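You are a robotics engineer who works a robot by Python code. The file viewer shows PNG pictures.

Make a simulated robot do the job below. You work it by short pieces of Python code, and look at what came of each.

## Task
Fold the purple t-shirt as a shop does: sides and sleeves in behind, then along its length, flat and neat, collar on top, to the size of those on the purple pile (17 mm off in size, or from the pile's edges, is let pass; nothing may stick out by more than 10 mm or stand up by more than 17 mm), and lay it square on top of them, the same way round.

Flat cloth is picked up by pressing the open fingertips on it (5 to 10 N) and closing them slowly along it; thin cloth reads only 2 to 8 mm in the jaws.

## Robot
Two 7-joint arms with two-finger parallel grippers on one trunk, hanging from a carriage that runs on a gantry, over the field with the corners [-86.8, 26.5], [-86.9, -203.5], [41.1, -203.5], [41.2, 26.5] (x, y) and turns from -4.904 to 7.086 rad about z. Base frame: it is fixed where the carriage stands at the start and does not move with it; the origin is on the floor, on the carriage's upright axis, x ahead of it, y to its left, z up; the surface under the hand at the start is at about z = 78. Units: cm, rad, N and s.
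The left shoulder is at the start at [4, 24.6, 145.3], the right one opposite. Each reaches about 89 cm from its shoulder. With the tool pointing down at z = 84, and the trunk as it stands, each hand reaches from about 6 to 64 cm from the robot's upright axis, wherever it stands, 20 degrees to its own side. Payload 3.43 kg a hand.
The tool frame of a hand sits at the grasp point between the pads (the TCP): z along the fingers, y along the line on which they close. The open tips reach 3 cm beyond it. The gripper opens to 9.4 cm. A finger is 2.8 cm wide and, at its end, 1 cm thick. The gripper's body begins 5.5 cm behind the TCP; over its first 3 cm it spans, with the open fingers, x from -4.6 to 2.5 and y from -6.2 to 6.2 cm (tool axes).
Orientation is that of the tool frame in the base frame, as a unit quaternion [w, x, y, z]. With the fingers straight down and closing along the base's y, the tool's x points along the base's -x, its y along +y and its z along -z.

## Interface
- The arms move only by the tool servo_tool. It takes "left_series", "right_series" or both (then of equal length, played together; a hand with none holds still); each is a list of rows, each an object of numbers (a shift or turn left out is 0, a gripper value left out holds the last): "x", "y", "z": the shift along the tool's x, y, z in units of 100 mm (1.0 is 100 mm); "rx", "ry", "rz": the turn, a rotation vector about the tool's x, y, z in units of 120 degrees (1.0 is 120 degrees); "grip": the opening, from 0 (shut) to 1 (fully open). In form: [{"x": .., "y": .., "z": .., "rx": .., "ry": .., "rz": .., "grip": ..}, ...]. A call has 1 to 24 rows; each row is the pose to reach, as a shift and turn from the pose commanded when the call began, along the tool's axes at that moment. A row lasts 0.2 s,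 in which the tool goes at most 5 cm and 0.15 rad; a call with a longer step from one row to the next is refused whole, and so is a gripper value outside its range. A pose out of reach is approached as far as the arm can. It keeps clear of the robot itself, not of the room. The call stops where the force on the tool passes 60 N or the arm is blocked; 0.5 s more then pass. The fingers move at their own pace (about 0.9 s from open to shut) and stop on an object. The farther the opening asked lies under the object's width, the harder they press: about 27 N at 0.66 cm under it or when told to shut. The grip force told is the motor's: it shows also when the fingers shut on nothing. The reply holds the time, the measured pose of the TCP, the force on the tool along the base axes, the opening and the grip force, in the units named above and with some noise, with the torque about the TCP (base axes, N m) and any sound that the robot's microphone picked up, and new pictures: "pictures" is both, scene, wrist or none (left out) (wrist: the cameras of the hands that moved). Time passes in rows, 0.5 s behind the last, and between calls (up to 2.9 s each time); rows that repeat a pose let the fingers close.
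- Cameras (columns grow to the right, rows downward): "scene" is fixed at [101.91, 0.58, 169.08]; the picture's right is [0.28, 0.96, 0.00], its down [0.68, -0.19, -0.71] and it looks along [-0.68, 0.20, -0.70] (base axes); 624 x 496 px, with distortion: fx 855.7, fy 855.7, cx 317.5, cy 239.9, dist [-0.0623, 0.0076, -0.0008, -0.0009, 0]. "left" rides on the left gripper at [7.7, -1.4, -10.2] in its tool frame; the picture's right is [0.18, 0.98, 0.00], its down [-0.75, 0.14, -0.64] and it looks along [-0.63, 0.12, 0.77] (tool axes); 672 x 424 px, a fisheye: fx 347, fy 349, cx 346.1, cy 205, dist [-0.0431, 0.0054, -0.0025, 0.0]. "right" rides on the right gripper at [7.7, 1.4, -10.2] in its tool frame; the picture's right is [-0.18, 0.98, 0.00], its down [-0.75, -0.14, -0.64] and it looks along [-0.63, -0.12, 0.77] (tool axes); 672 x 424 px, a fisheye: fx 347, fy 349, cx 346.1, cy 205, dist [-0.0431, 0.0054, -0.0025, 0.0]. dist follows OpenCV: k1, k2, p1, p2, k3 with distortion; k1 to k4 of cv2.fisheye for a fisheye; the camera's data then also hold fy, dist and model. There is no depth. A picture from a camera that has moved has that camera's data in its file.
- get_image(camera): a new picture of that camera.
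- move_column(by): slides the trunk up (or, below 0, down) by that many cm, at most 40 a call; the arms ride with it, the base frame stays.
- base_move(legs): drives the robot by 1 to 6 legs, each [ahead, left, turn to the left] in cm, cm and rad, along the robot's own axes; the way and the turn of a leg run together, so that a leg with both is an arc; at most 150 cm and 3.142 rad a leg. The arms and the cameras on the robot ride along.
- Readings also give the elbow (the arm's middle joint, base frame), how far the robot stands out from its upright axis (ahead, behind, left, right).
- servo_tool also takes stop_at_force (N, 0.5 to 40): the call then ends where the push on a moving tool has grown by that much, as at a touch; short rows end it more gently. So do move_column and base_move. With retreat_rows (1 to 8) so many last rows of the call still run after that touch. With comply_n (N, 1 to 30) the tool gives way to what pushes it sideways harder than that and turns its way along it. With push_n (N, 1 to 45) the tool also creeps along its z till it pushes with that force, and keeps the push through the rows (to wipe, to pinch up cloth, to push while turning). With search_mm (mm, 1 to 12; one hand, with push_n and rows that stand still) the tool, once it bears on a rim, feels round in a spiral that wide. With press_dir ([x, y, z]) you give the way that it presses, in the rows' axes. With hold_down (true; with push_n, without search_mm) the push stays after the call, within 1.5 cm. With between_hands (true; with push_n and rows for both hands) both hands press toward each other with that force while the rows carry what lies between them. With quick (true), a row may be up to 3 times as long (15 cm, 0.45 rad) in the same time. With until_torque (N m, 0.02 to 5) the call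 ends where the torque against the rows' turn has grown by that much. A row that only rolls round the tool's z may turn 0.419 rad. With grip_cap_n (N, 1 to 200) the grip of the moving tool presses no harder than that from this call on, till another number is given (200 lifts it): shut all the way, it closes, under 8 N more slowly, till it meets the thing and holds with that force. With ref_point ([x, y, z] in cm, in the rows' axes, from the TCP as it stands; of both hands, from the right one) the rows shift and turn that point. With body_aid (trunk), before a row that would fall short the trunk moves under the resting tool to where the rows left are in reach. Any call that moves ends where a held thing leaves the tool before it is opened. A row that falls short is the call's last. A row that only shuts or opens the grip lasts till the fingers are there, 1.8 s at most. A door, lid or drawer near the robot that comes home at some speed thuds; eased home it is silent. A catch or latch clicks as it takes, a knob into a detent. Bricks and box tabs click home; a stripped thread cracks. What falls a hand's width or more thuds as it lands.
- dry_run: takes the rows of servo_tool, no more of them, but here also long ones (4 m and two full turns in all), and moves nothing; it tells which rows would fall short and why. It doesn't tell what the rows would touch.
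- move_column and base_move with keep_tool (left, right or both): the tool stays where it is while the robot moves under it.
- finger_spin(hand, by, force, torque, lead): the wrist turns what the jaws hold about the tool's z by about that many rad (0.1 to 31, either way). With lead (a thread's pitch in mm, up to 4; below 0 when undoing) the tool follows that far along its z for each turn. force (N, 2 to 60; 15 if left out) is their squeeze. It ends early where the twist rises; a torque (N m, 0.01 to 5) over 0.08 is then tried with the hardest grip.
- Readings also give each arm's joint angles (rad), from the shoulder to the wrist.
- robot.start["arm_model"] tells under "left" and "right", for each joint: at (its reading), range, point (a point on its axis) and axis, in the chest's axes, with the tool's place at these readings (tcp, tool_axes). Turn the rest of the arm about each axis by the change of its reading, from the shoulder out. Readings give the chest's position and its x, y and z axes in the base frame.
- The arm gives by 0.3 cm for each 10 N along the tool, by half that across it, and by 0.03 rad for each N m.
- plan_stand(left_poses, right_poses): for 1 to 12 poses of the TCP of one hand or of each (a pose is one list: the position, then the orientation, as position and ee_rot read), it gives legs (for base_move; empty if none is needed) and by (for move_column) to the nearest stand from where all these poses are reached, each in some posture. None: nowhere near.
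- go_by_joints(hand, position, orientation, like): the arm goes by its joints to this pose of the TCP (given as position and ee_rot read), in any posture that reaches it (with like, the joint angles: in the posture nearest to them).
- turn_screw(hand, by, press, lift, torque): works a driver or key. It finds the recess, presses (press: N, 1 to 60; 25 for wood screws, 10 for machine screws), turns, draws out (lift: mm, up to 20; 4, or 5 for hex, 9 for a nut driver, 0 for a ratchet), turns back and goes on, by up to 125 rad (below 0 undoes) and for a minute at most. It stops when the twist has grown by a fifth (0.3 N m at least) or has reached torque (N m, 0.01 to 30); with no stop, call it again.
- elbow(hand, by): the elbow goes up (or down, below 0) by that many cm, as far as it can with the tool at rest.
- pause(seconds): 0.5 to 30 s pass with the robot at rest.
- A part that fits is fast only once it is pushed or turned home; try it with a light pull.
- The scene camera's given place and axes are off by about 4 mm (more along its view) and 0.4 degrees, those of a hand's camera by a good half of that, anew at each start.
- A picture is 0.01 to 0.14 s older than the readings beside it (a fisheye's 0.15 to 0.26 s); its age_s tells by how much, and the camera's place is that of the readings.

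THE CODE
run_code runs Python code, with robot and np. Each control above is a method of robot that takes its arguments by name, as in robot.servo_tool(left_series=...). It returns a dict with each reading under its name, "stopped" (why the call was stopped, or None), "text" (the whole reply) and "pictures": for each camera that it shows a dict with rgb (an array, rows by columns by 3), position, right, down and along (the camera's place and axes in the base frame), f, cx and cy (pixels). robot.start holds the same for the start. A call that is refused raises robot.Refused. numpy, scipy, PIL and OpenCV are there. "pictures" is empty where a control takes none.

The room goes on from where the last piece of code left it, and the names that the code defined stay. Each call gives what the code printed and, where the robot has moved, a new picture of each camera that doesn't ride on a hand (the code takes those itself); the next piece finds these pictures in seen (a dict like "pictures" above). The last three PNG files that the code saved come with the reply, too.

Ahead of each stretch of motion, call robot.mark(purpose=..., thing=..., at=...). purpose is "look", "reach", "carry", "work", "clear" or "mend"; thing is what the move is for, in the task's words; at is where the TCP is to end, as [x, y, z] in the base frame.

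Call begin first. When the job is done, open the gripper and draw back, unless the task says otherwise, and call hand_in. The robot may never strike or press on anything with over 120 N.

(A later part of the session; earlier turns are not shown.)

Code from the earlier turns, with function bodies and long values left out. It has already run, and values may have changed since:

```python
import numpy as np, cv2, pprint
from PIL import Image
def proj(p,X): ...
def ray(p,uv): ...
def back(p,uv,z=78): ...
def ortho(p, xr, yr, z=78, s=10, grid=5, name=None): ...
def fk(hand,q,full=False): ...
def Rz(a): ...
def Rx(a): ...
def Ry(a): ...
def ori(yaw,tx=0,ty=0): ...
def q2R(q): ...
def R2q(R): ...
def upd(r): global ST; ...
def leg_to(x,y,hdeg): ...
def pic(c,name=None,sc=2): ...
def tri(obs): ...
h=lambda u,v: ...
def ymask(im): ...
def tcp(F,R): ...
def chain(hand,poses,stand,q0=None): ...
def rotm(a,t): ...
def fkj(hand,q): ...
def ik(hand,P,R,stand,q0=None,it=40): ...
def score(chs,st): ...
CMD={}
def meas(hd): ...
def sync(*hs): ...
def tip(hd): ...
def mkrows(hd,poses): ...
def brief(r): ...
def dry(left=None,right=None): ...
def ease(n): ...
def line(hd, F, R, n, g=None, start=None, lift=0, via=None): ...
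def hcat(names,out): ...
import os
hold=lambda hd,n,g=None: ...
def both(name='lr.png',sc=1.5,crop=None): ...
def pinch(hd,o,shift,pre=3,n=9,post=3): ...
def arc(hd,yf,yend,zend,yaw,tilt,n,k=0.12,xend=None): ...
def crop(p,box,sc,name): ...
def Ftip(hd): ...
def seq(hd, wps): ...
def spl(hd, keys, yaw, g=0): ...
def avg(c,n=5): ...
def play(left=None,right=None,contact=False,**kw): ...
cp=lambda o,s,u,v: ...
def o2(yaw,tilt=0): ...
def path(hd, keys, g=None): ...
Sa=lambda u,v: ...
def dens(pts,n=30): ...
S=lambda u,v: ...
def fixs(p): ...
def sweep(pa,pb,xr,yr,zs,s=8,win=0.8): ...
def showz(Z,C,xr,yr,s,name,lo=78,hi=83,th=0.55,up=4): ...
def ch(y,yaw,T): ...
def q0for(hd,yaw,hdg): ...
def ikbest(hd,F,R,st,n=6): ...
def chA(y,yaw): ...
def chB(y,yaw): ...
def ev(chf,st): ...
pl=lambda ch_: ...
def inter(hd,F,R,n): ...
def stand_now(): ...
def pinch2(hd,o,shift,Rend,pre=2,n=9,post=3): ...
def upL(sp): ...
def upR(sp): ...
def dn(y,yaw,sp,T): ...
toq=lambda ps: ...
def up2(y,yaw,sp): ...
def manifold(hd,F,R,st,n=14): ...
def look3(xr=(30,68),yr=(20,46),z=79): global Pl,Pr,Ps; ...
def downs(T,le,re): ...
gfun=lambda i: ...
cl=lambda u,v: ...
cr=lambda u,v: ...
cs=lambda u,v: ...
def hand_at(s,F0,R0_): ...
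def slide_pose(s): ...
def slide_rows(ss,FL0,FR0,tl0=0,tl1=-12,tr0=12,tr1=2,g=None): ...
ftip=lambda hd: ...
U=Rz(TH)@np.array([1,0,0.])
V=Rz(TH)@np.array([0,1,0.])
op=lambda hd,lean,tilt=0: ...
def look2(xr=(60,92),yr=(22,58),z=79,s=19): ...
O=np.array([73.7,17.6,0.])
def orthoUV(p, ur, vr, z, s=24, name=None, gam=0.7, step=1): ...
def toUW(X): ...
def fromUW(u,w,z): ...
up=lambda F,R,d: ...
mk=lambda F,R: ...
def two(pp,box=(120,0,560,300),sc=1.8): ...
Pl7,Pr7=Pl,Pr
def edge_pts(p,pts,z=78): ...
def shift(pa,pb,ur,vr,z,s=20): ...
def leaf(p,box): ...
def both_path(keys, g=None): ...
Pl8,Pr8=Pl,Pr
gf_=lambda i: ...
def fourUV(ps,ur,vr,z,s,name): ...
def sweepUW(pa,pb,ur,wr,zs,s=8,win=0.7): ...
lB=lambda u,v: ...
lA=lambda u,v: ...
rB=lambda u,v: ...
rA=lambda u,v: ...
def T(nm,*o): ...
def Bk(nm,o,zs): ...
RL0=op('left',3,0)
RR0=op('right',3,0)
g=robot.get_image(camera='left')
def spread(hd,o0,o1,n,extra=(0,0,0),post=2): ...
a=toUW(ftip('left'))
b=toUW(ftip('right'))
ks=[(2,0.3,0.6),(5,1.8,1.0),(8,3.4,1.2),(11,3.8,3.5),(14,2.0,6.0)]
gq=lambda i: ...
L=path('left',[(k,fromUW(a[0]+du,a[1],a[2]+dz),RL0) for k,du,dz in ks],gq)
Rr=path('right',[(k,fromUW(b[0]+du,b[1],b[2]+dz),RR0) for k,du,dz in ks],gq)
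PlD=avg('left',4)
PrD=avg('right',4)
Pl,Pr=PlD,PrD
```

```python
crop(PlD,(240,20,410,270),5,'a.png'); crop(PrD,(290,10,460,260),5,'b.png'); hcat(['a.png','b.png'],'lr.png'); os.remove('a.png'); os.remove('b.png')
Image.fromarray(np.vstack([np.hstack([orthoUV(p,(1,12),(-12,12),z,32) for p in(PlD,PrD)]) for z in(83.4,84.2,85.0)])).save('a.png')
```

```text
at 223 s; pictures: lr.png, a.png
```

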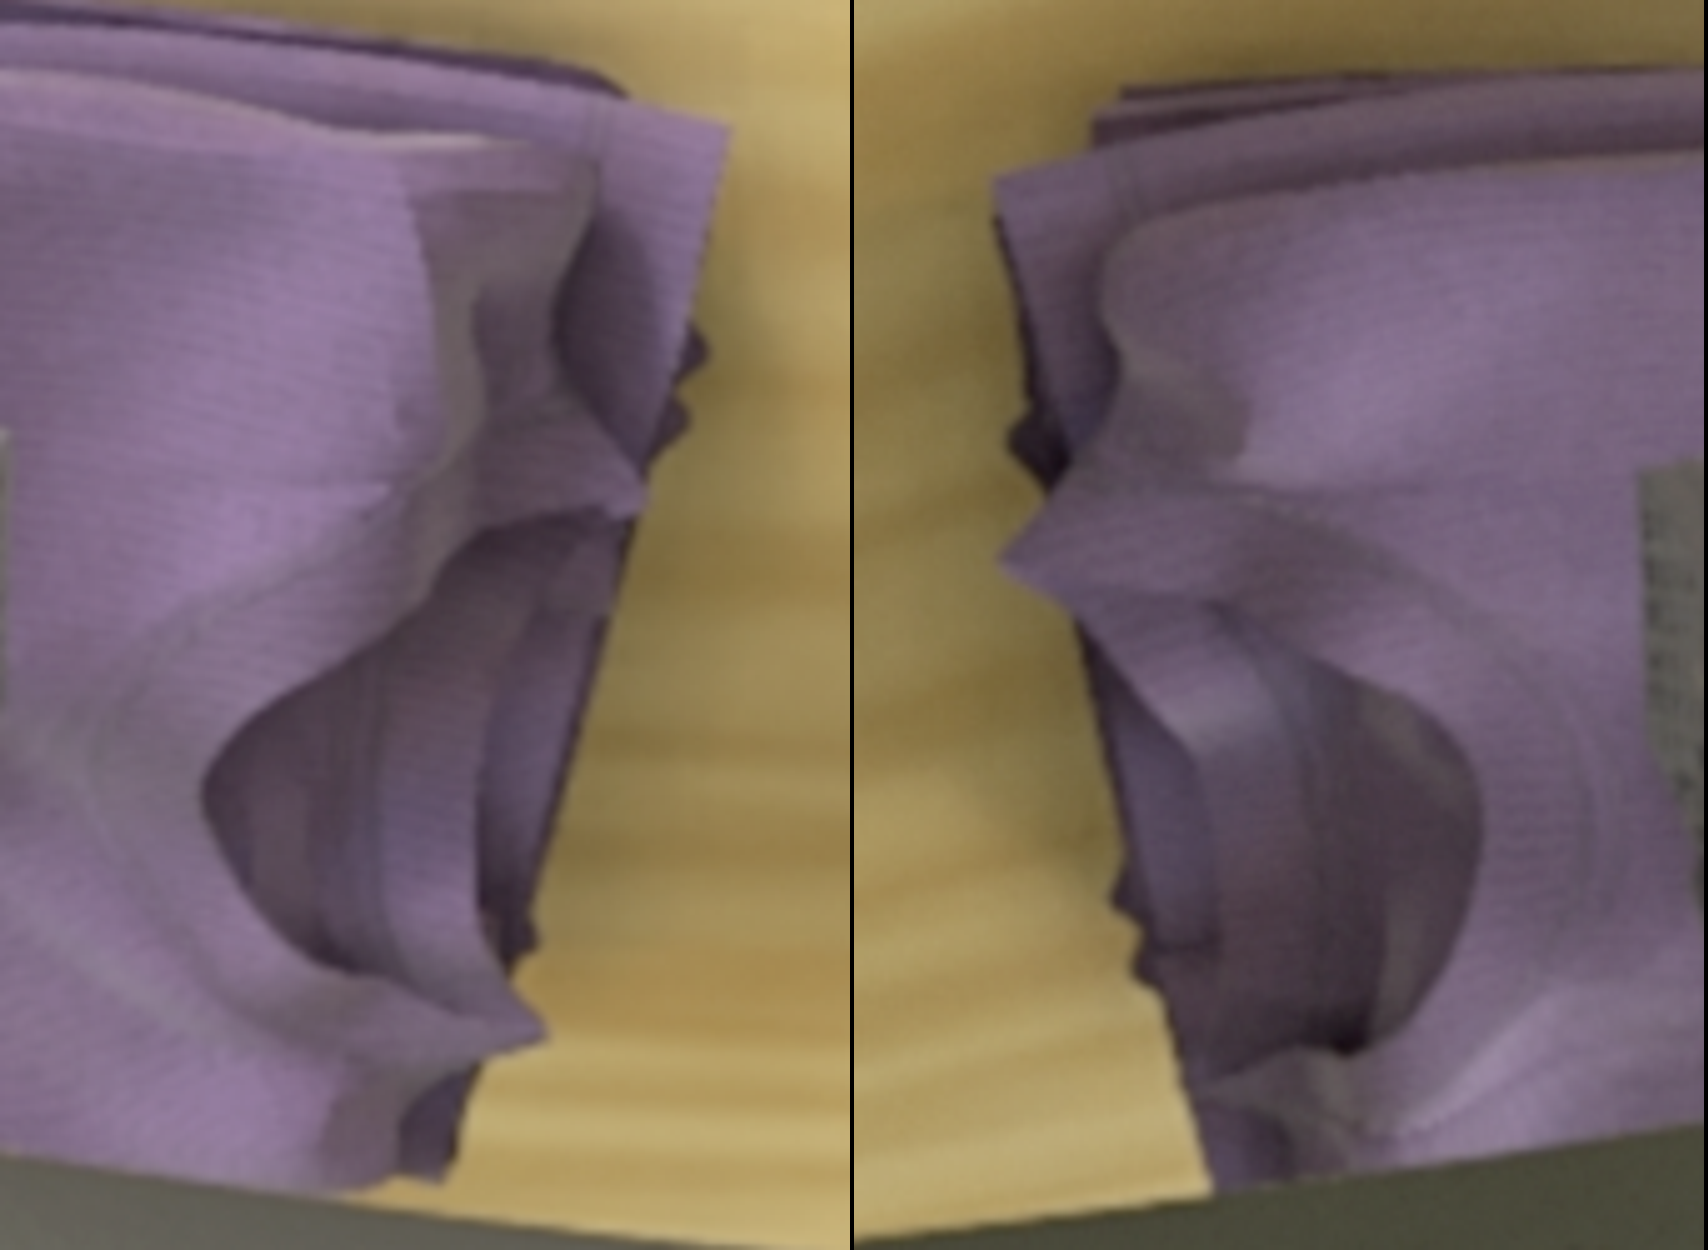

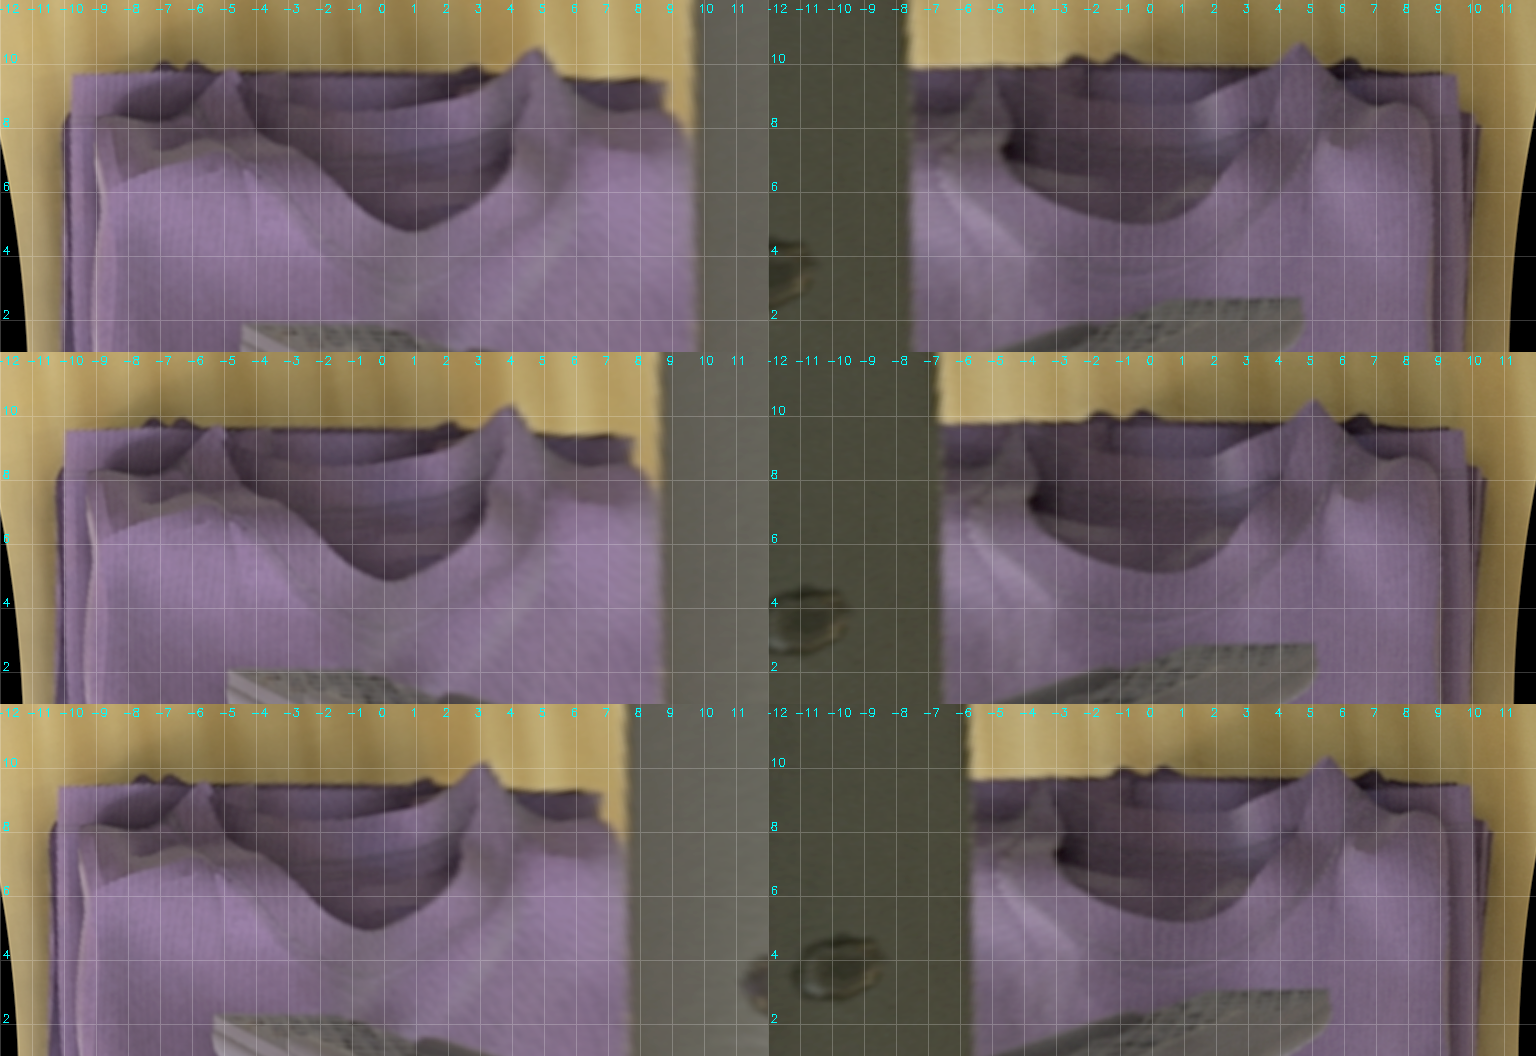

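```python
robot.mark(purpose='work',thing='purple t-shirt',at=list(fromUW(4.5,-6,85.7)))
def patkeys(r0,u,w,zp,R,du=0,zh=86.4):
    return [(r0,fromUW(u,w,zh),R),(r0+2,fromUW(u,w,84.2),R),(r0+4,fromUW(u+du,w,zp),R),(r0+6,fromUW(u+du,w,zp),R),(r0+9,fromUW(u+du,w,zh-0.3),R)]
L=path('left',patkeys(6,3.9,-5.9,82.7,RL0,0.6),4.4); Rr=path('right',patkeys(6,4.4,6.1,82.6,RR0,0.3),4.4)
dry(L,Rr)
r=play(L[:12],Rr[:12],contact=True)
Pa=avg('left',2); Pb=avg('right',2)
L=path('left',[(3,fromUW(4.3,-5.9,86.2),RL0),(6,fromUW(-1,-5.8,87.0),RL0)]+patkeys(9,-6.0,-5.6,82.65,RL0,-0.3)[:-1],4.4)
Rr=path('right',[(3,fromUW(4.5,6.1,86.2),RR0),(6,fromUW(-0.6,6.2,87.0),RR0)]+patkeys(9,-5.6,6.2,82.55,RR0,-0.3)[:-1],4.4)
r=play(L,Rr,contact=True)
Pl=avg('left',2); Pr=avg('right',2)
Image.fromarray(np.vstack([two((Pa,Pb),(60,0,620,300),1.4),two((Pl,Pr),(60,0,620,300),1.4)])).save('lr.png')
```

```text
every row is in reach
t 225.6 stopped None
  left tip [68.41 22.28 83.16] z-axis [ 0.05 -0.02 -1.  ] F [-3.8, -3.8, 15.5] w 4.44 gf 0.8 q [0.935, -0.098, -1.56, 0.85, -1.122, -0.483, 1.243]
  right tip [80.23 21.67 83.  ] z-axis [-0.05 -0.   -1.  ] F [-0.2, -6.2, 11.0] w 4.35 gf 0.0 q [0.915, 0.417, -1.396, 1.061, -1.159, -0.398, 0.063]
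  > left joints allow a turn about the tool's z of: [4.887, -2.967]
  > right joints allow a turn about the tool's z of: [5.585, -3.665]
  > stops so far: 1
t 228.9 stopped None
  left tip [67.7  11.98 83.14] z-axis [ 0.05 -0.   -1.  ] F [-3.1, 1.5, 15.3] w 4.41 gf 0.1 q [0.829, -0.124, -1.585, 1.068, -1.169, -0.672, 1.47]
  right tip [79.34 11.4  83.03] z-axis [-0.05  0.   -1.  ] F [0.5, -1.0, 13.0] w 4.35 gf 0.0 q [0.784, 0.7, -1.396, 1.504, -1.122, -0.494, 0.188]
  > left joints allow a turn about the tool's z of: [5.061, -2.967]
  > right joints allow a turn about the tool's z of: [3.316, -3.665]
  > stops so far: 1
at 229 s; pictures: scene, lr.png
```

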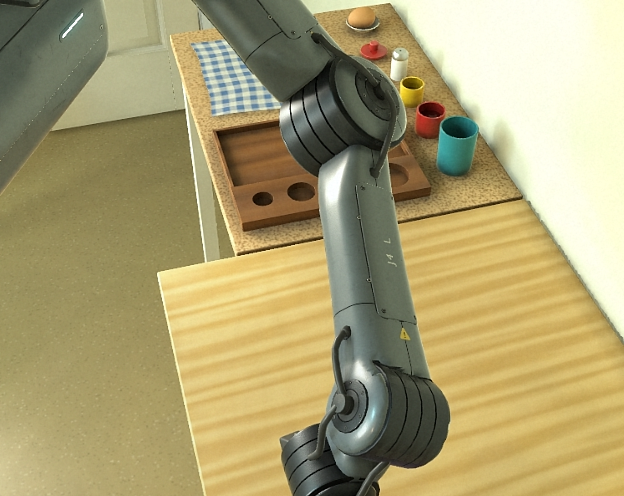

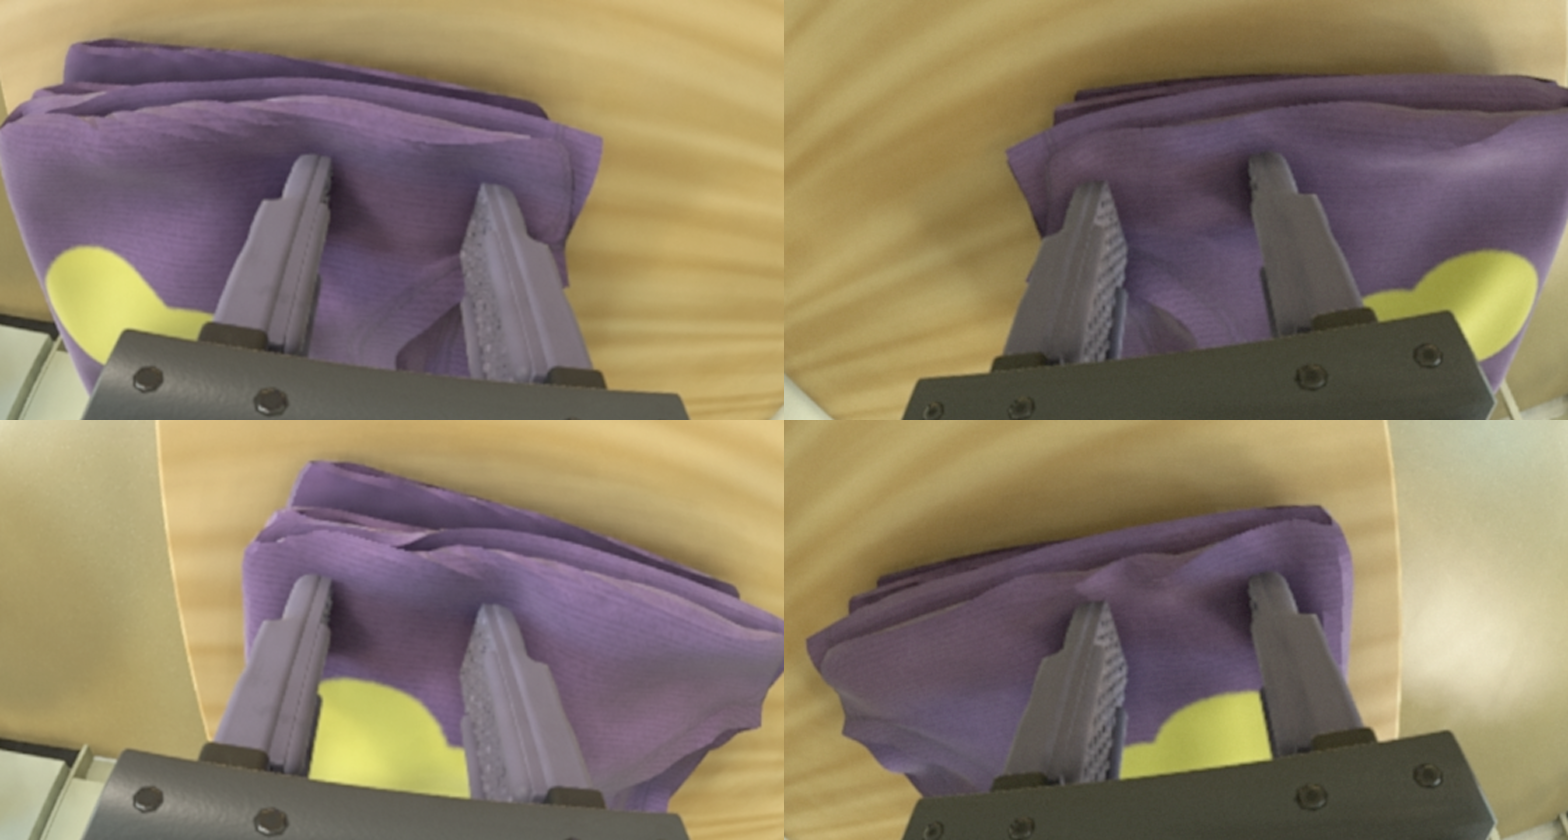

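```python
robot.mark(purpose='work',thing='purple t-shirt',at=list(fromUW(-6,-1.3,86)))
RLm=op('left',6,0)
L=path('left',[(3,fromUW(-6.3,-5.5,86.2),RL0),(5,fromUW(-6.3,-3.5,87.0),RL0)]+patkeys(8,-6.2,-1.2,82.95,RLm,-0.2)[:-1],4.4)
Rr=path('right',[(3,fromUW(-5.8,6.3,86.2),RR0),(8,fromUW(-3.0,11.0,89.5),op('right',12,0)),(14,fromUW(-1.0,11.5,90.0),op('right',14,0))],lambda i:4.4 if i<4 else 9.4)
dry(L,Rr)
r=play(L,Rr,contact=True); sync('right')
L=path('left',[(3,fromUW(-6.3,-1.2,86.2),RLm),(5,fromUW(-2.5,-1.4,87.0),RLm)]+patkeys(7,1.3,-1.6,82.95,RLm,0.2)[:-1],4.4)
r=play(L,None,contact=True)
Pr=avg('right',3); Pl=avg('left',2)
Image.fromarray(two((Pl,Pr),(60,0,620,300),1.4)).save('lr.png')
```

```text
every row is in reach
t 232.0 stopped None
  left tip [72.03 11.41 83.34] z-axis [ 0.1   0.   -0.99] F [-2.1, 1.2, 13.6] w 4.43 gf 0.9 q [0.848, -0.229, -1.6, 0.918, -1.08, -0.627, 1.391]
  right tip [85.01 15.65 90.01] z-axis [-0.24  0.02 -0.97] F [-0.5, -1.0, -1.3] w 9.4 gf 0.2 q [0.916, 0.733, -1.279, 1.34, -1.271, -0.175, 0.038]
  > left joints allow a turn about the tool's z of: [4.887, -2.094]
  > right joints allow a turn about the tool's z of: [2.967, -3.491]
  > stops so far: 1
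t 234.7 stopped None
  left tip [72.36 19.1  83.44] z-axis [ 0.1  -0.02 -1.  ] F [-2.6, -1.4, 16.0] w 4.43 gf 0.4 q [0.911, -0.202, -1.541, 0.756, -1.065, -0.504, 1.208]
  right tip [85.03 15.6  89.98] z-axis [-0.24  0.02 -0.97] F [-0.1, 0.9, -1.6] w 9.4 gf 0.0 q [0.916, 0.733, -1.279, 1.34, -1.271, -0.175, 0.038]
  > left joints allow a turn about the tool's z of: [3.142, -2.618]
  > stops so far: 1
at 235 s; pictures: scene, lr.png
```

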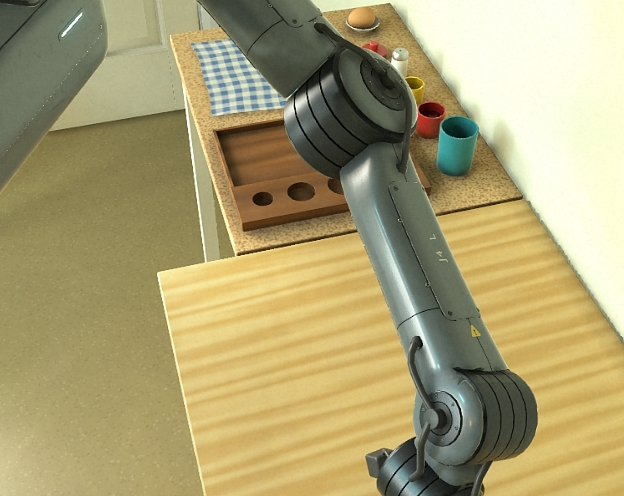

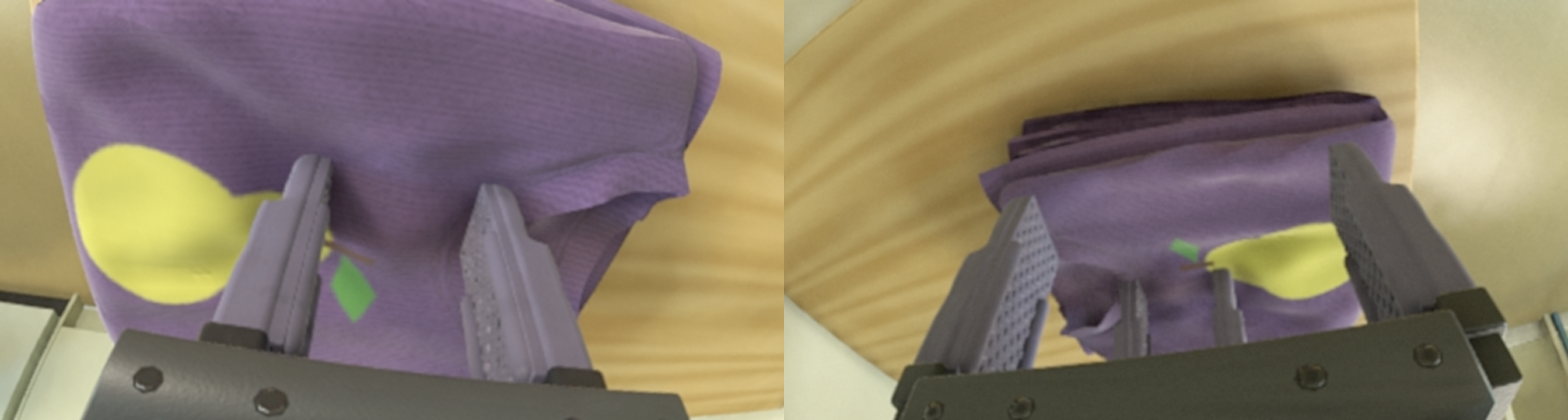

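```python
robot.mark(purpose='clear',thing='purple t-shirt',at=list(fromUW(-1,-9,94)))
L=path('left',[(3,fromUW(1.4,-1.7,86.3),RLm),(9,fromUW(-1.0,-8.5,91.0),op('left',10,0))],lambda i:4.4 if i<4 else 9.4)
r=play(L,None)
PlE=avg('left',5); PrE=avg('right',5); Pl,Pr=PlE,PrE
Image.fromarray(two((Pl,Pr),(100,20,580,290),1.65)).save('lr.png')
Image.fromarray(np.hstack([orthoUV(p,(-15,15),(-13,13),84.0,28) for p in(Pl,Pr)])).save('a.png')
print(toUW(Pl['position']),toUW(Pr['position']))
```

```text
t 237.0 stopped None
  left tip [65.18 17.34 91.02] z-axis [ 0.17 -0.02 -0.99] F [0.7, 0.4, 0.1] w 9.38 gf 0.1 q [0.916, 0.143, -1.47, 1.48, -1.281, -0.654, 1.58]
  right tip [85.04 15.56 90.01] z-axis [-0.24  0.02 -0.97] F [-2.4, -0.2, -0.6] w 9.4 gf 0.0 q [0.918, 0.737, -1.278, 1.346, -1.274, -0.175, 0.042]
  > left joints allow a turn about the tool's z of: [5.236, -1.571]
  > stops so far: 1
[ -2.52 -18.37 102.76] [ -2.35  22.12 101.06]
at 237 s; pictures: scene, lr.png, a.png
```

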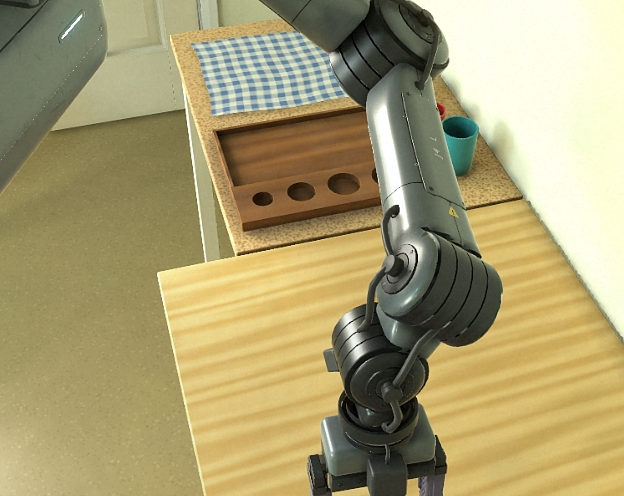

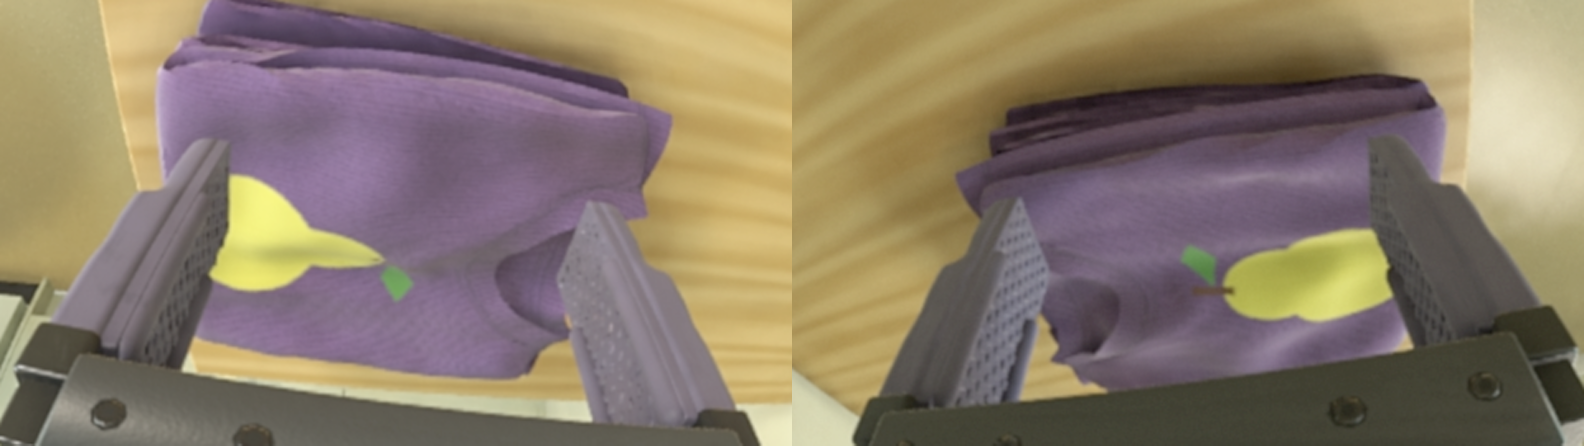

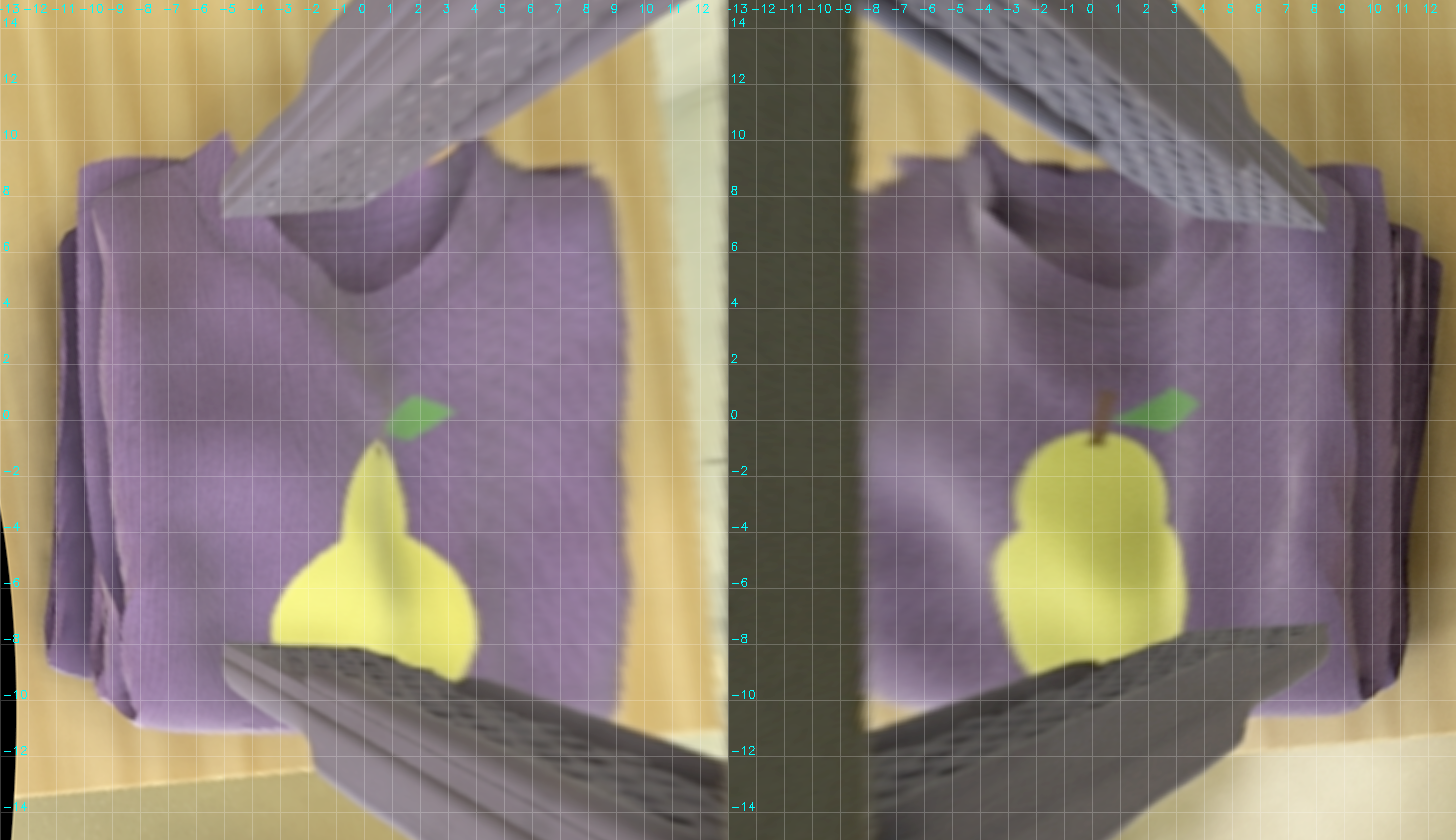

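```python
Fs=fromUW(-1.0,-17.0,82.6); Rs=op('left',50,0)
robot.mark(purpose='look',thing='purple t-shirt',at=list(tcp(Fs,Rs)))
L=path('left',[(5,fromUW(-1.0,-14.5,88.0),op('left',30,0)),(10,Fs,Rs)],9.4)
dry(L,None)
print(manifold('left',Fs,Rs,stand_now(),n=4).min(0),manifold('left',Fs,Rs,stand_now(),n=4).max(0))
```

```text
every row is in reach
[  8.2    1.19 109.73] [ 23.87  32.9  125.82]
at 237 s; pictures: scene
```

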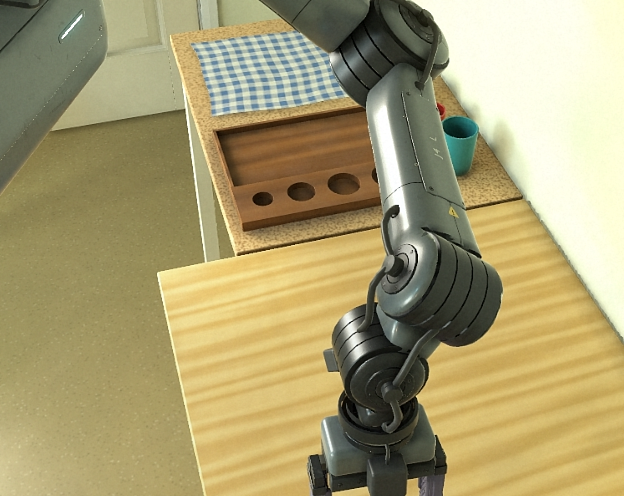

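```python
r=play(L,None); print(r['left_elbow'])
PlS=avg('left',6); print(toUW(PlS['position']))
def sideUW(p,ur,zr,w,s=50,name=None):
    us=np.arange(ur[1],ur[0],-1/s); zs=np.arange(zr[1],zr[0],-1/s); UU,ZZ=np.meshgrid(us,zs)
    X=O+UU[...,None]*U-w*V+ZZ[...,None]*np.array([0,0,1.]); Q=proj(p,X).astype(np.float32)
    im=cv2.remap(p['rgb'],Q[...,0],Q[...,1],cv2.INTER_CUBIC); im=np.clip((im/255.)**0.8*255,0,255).astype(np.uint8); ov=im.copy()
    for z in np.arange(np.ceil(zr[0]),zr[1]): c=int((zr[1]-z)*s); cv2.line(ov,(0,c),(im.shape[1],c),(255,255,255),1)
    for u in np.arange(np.ceil(ur[0]/2)*2,ur[1],2): c=int((ur[1]-u)*s); cv2.line(ov,(c,0),(c,im.shape[0]),(255,255,255),1)
    im=cv2.addWeighted(ov,.3,im,.7,0)
    for z in np.arange(np.ceil(zr[0]),zr[1]): cv2.putText(im,f'{z:g}',(2,int((zr[1]-z)*s)-2),0,.45,(255,0,0),1)
    for u in np.arange(np.ceil(ur[0]/2)*2,ur[1],2): cv2.putText(im,f'{u:g}',(int((ur[1]-u)*s)-6,12),0,.45,(255,0,0),1)
    if name: Image.fromarray(im).save(name)
    return im
sideUW(PlS,(-15,15),(76,88),-4,50,'a.png'); crop(PlS,(120,60,560,300),3,'b.png')
```

```text
t 239.4 stopped None
  left tip [56.64 18.31 82.59] z-axis [ 0.77 -0.08 -0.64] F [0.0, 0.1, -1.4] w 9.38 gf 0.0 q [0.529, 0.693, -1.651, 1.634, 0.03, -0.166, 0.667]
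  right tip [85.03 15.57 90.01] z-axis [-0.24  0.02 -0.97] F [-0.2, -0.6, -1.4] w 9.4 gf 0.0 q [0.918, 0.735, -1.279, 1.346, -1.272, -0.175, 0.04]
  > left joints allow a turn about the tool's z of: [4.189, -3.491]
  > stops so far: 1
[11.4, 25.31, 118.5]
[ -2.33 -32.23  85.17]
at 239 s; pictures: scene, a.png, b.png
```

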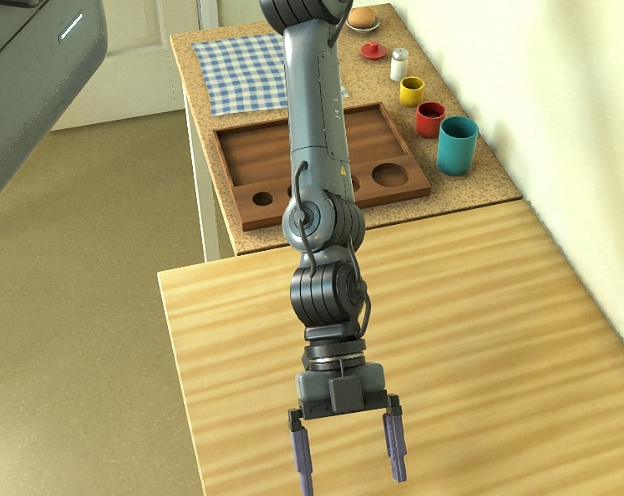

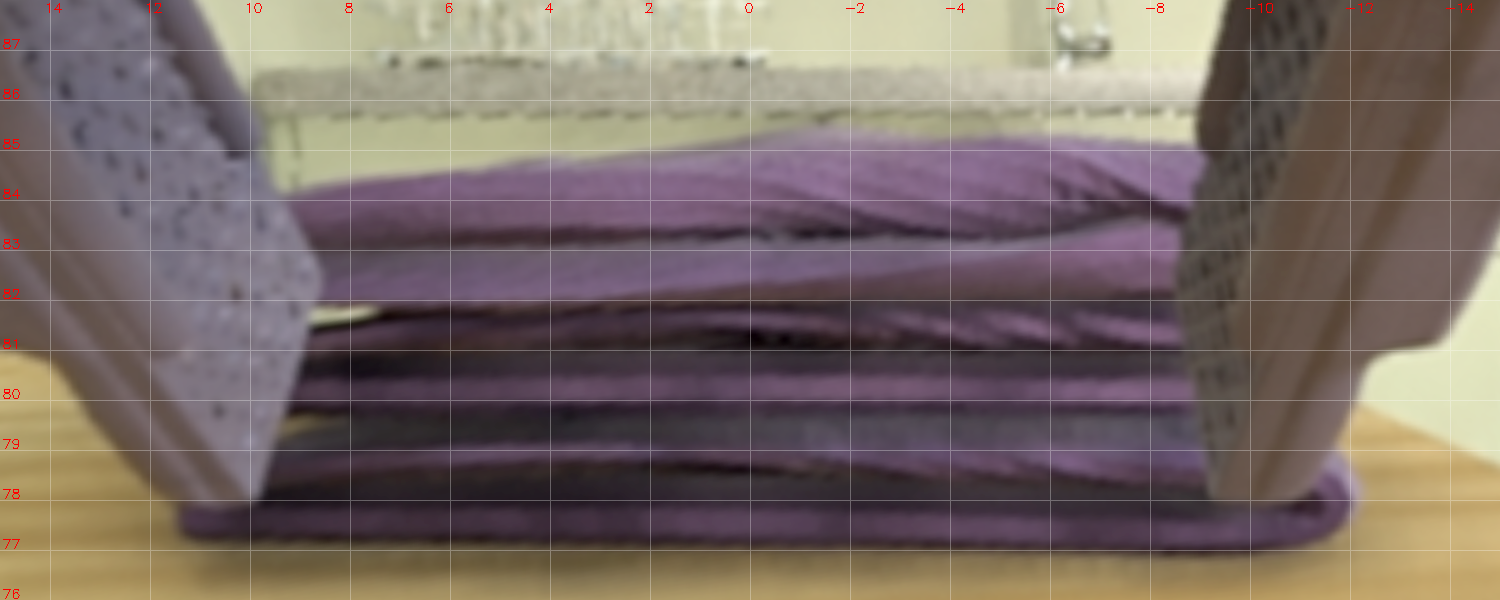

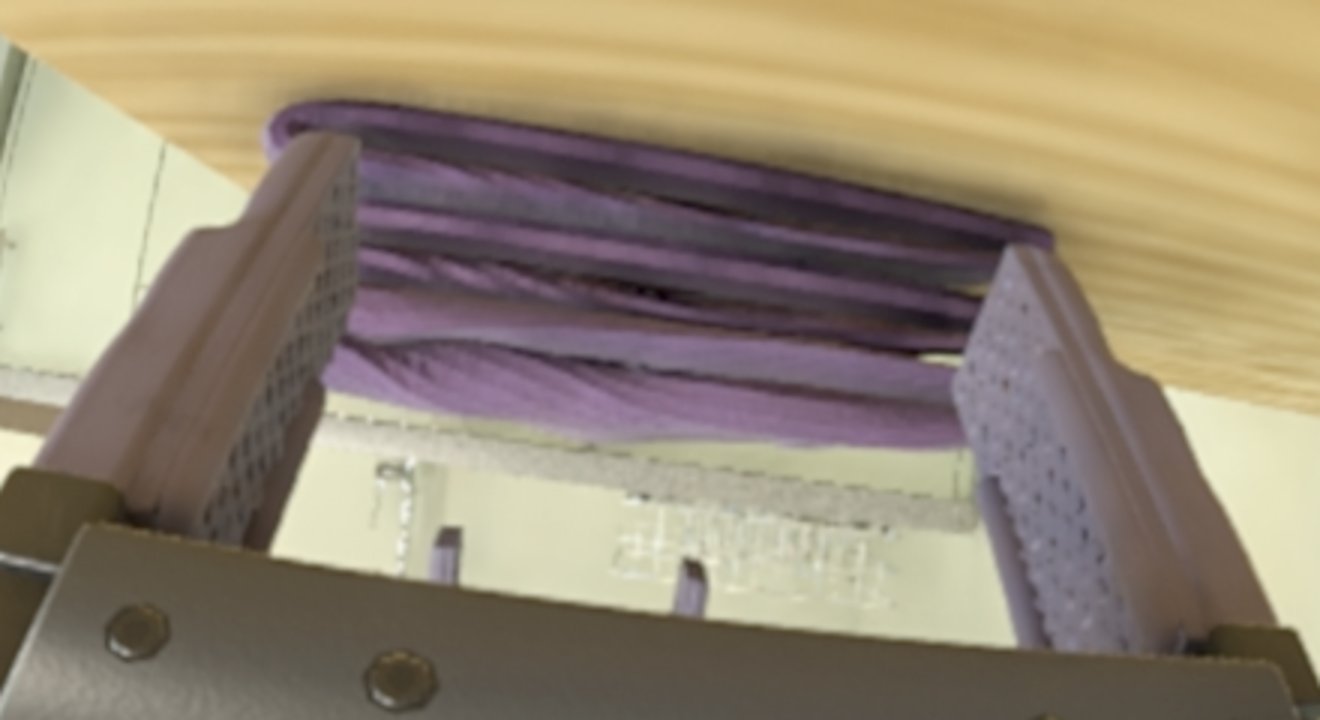

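```python
P,R=meas('right'); F=tip('right')
for sg in(1,-1):
    Xk=F+R[:,1]*sg*5.2+R[:,0]*1.4; Xk2=F+R[:,1]*sg*5.2-R[:,0]*1.4
    print(toUW(Xk).round(2),(np.array(proj(PlS,Xk))-[120,60])*3,(np.array(proj(PlS,Xk2))-[120,60])*3)
robot.mark(purpose='work',thing='purple t-shirt',at=list(fromUW(-3.8,-4.2,86)))
RRm=op('right',0,0)
Rr=path('right',[(5,fromUW(-3.0,0,88.6),op('right',4,0))]+patkeys(8,-3.8,-4.2,82.95,RRm,0,zh=86.8)+[(23,fromUW(-2.5,5.0,92.0),op('right',4,0))],lambda i:4.4 if i<18 else 9.4)
dry(None,Rr)
r=play(None,Rr[:14],contact=True)
PlT=avg('left',3)
r=play(None,Rr[14:])
PlS2=avg('left',6); PrF=avg('right',4)
Image.fromarray(np.vstack([sideUW(p,(-15,15),(80,87),-4,50) for p in(PlS,PlT,PlS2)])).save('a.png')
orthoUV(PrF,(-15,15),(-13,13),84.0,28,'b.png')
```

```text
[-6.13 12.85 89.67] [458.86 515.49] [450.33 537.27]
[ 4.27 12.82 89.68] [694.4  548.33] [700.42 571.82]
every row is in reach
t 242.3 stopped None
  left tip [56.73 18.3  82.55] z-axis [ 0.76 -0.08 -0.64] F [0.1, -0.4, -1.6] w 9.38 gf 0.0 q [0.529, 0.691, -1.649, 1.634, 0.03, -0.166, 0.668]
  right tip [69.12 14.24 83.39] z-axis [-0.  0. -1.] F [-0.5, -1.8, 10.6] w 4.39 gf 0.0 q [0.89, 0.476, -1.599, 1.539, -1.166, -0.581, 0.518]
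  > right joints allow a turn about the tool's z of: [2.967, -4.014]
  > stops so far: 1
t 244.6 stopped None
  left tip [56.67 18.28 82.55] z-axis [ 0.76 -0.08 -0.64] F [0.4, 0.2, -0.6] w 9.38 gf 0.1 q [0.529, 0.689, -1.651, 1.63, 0.03, -0.164, 0.668]
  right tip [78.44 14.55 92.08] z-axis [-0.07  0.01 -1.  ] F [-0.8, -0.6, -0.5] w 9.4 gf 0.0 q [1.065, 0.714, -1.539, 1.667, -1.257, -0.337, 0.447]
  > right joints allow a turn about the tool's z of: [2.618, -3.84]
  > stops so far: 1
at 245 s; pictures: scene, a.png, b.png
```

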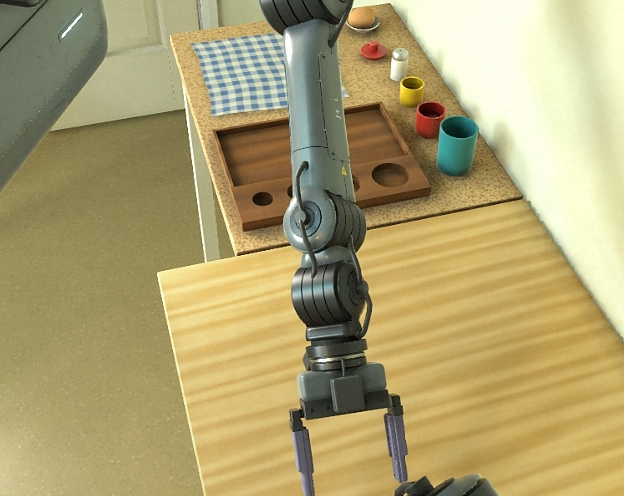

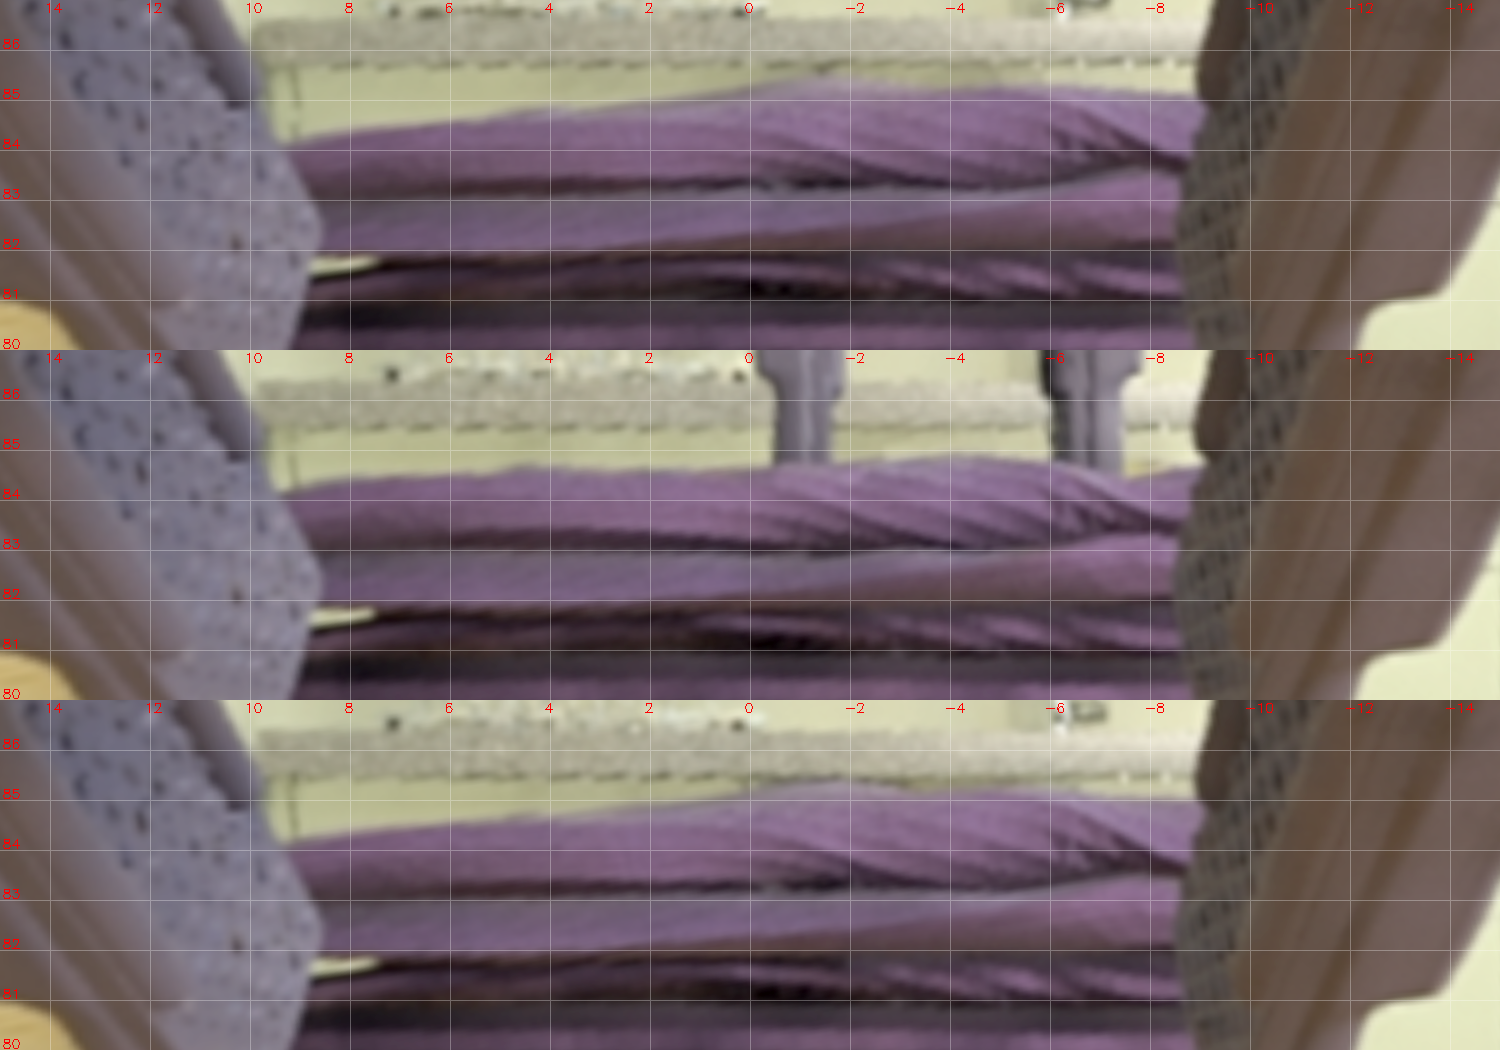

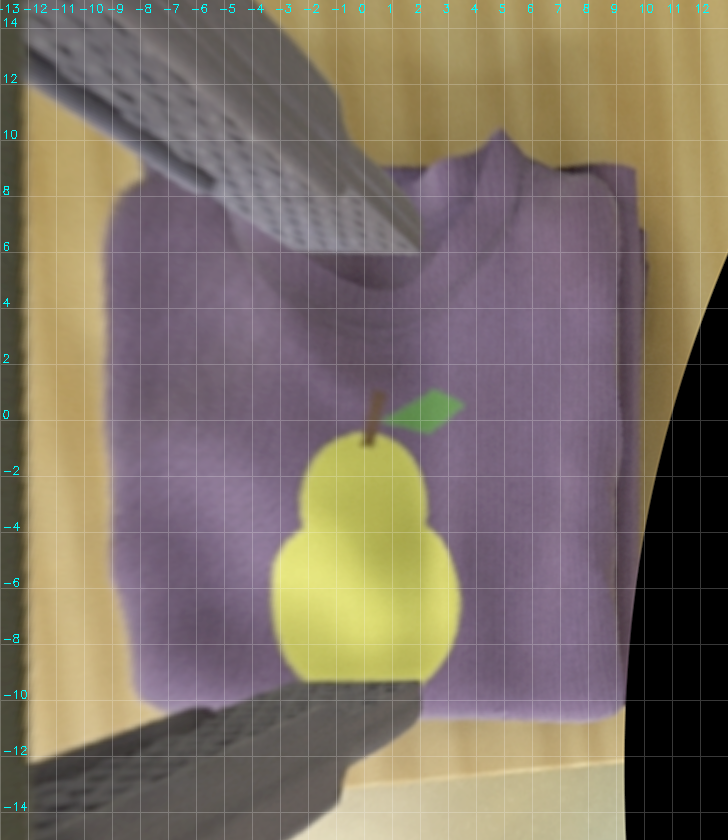

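```python
def strips(items,ur,s=34):
    ims=[orthoUV(p,ur,vr,z,s,step=1) for p,vr,z in items]
    return np.hstack([np.pad(i,((0,0),(0,6),(0,0))) for i in ims])
# my shirt: lower half z 82.85, upper half 84.0 ; pile's top shirt (picture 8): hem half 80.65, upper half 81.6
Image.fromarray(strips([(PlE,(-12,-6),82.85),(PlE,(-12,-6),84.0),(PrF,(6,12),82.75),(PrF,(6,12),83.8),(PrE,(6,12),82.75),(PrE,(6,12),83.8)],(-14,12),38)).save('a.png')
Image.fromarray(strips([(Pl8,(-12,-6),80.65),(Pl8,(-12,-6),81.6),(Pl7,(-12,-6),81.6),(Pr8,(6,12),80.65),(Pr8,(6,12),81.6),(Pr7,(6,12),81.6)],(-14,12),38)).save('b.png')
```

```text
at 245 s; pictures: a.png, b.png
```

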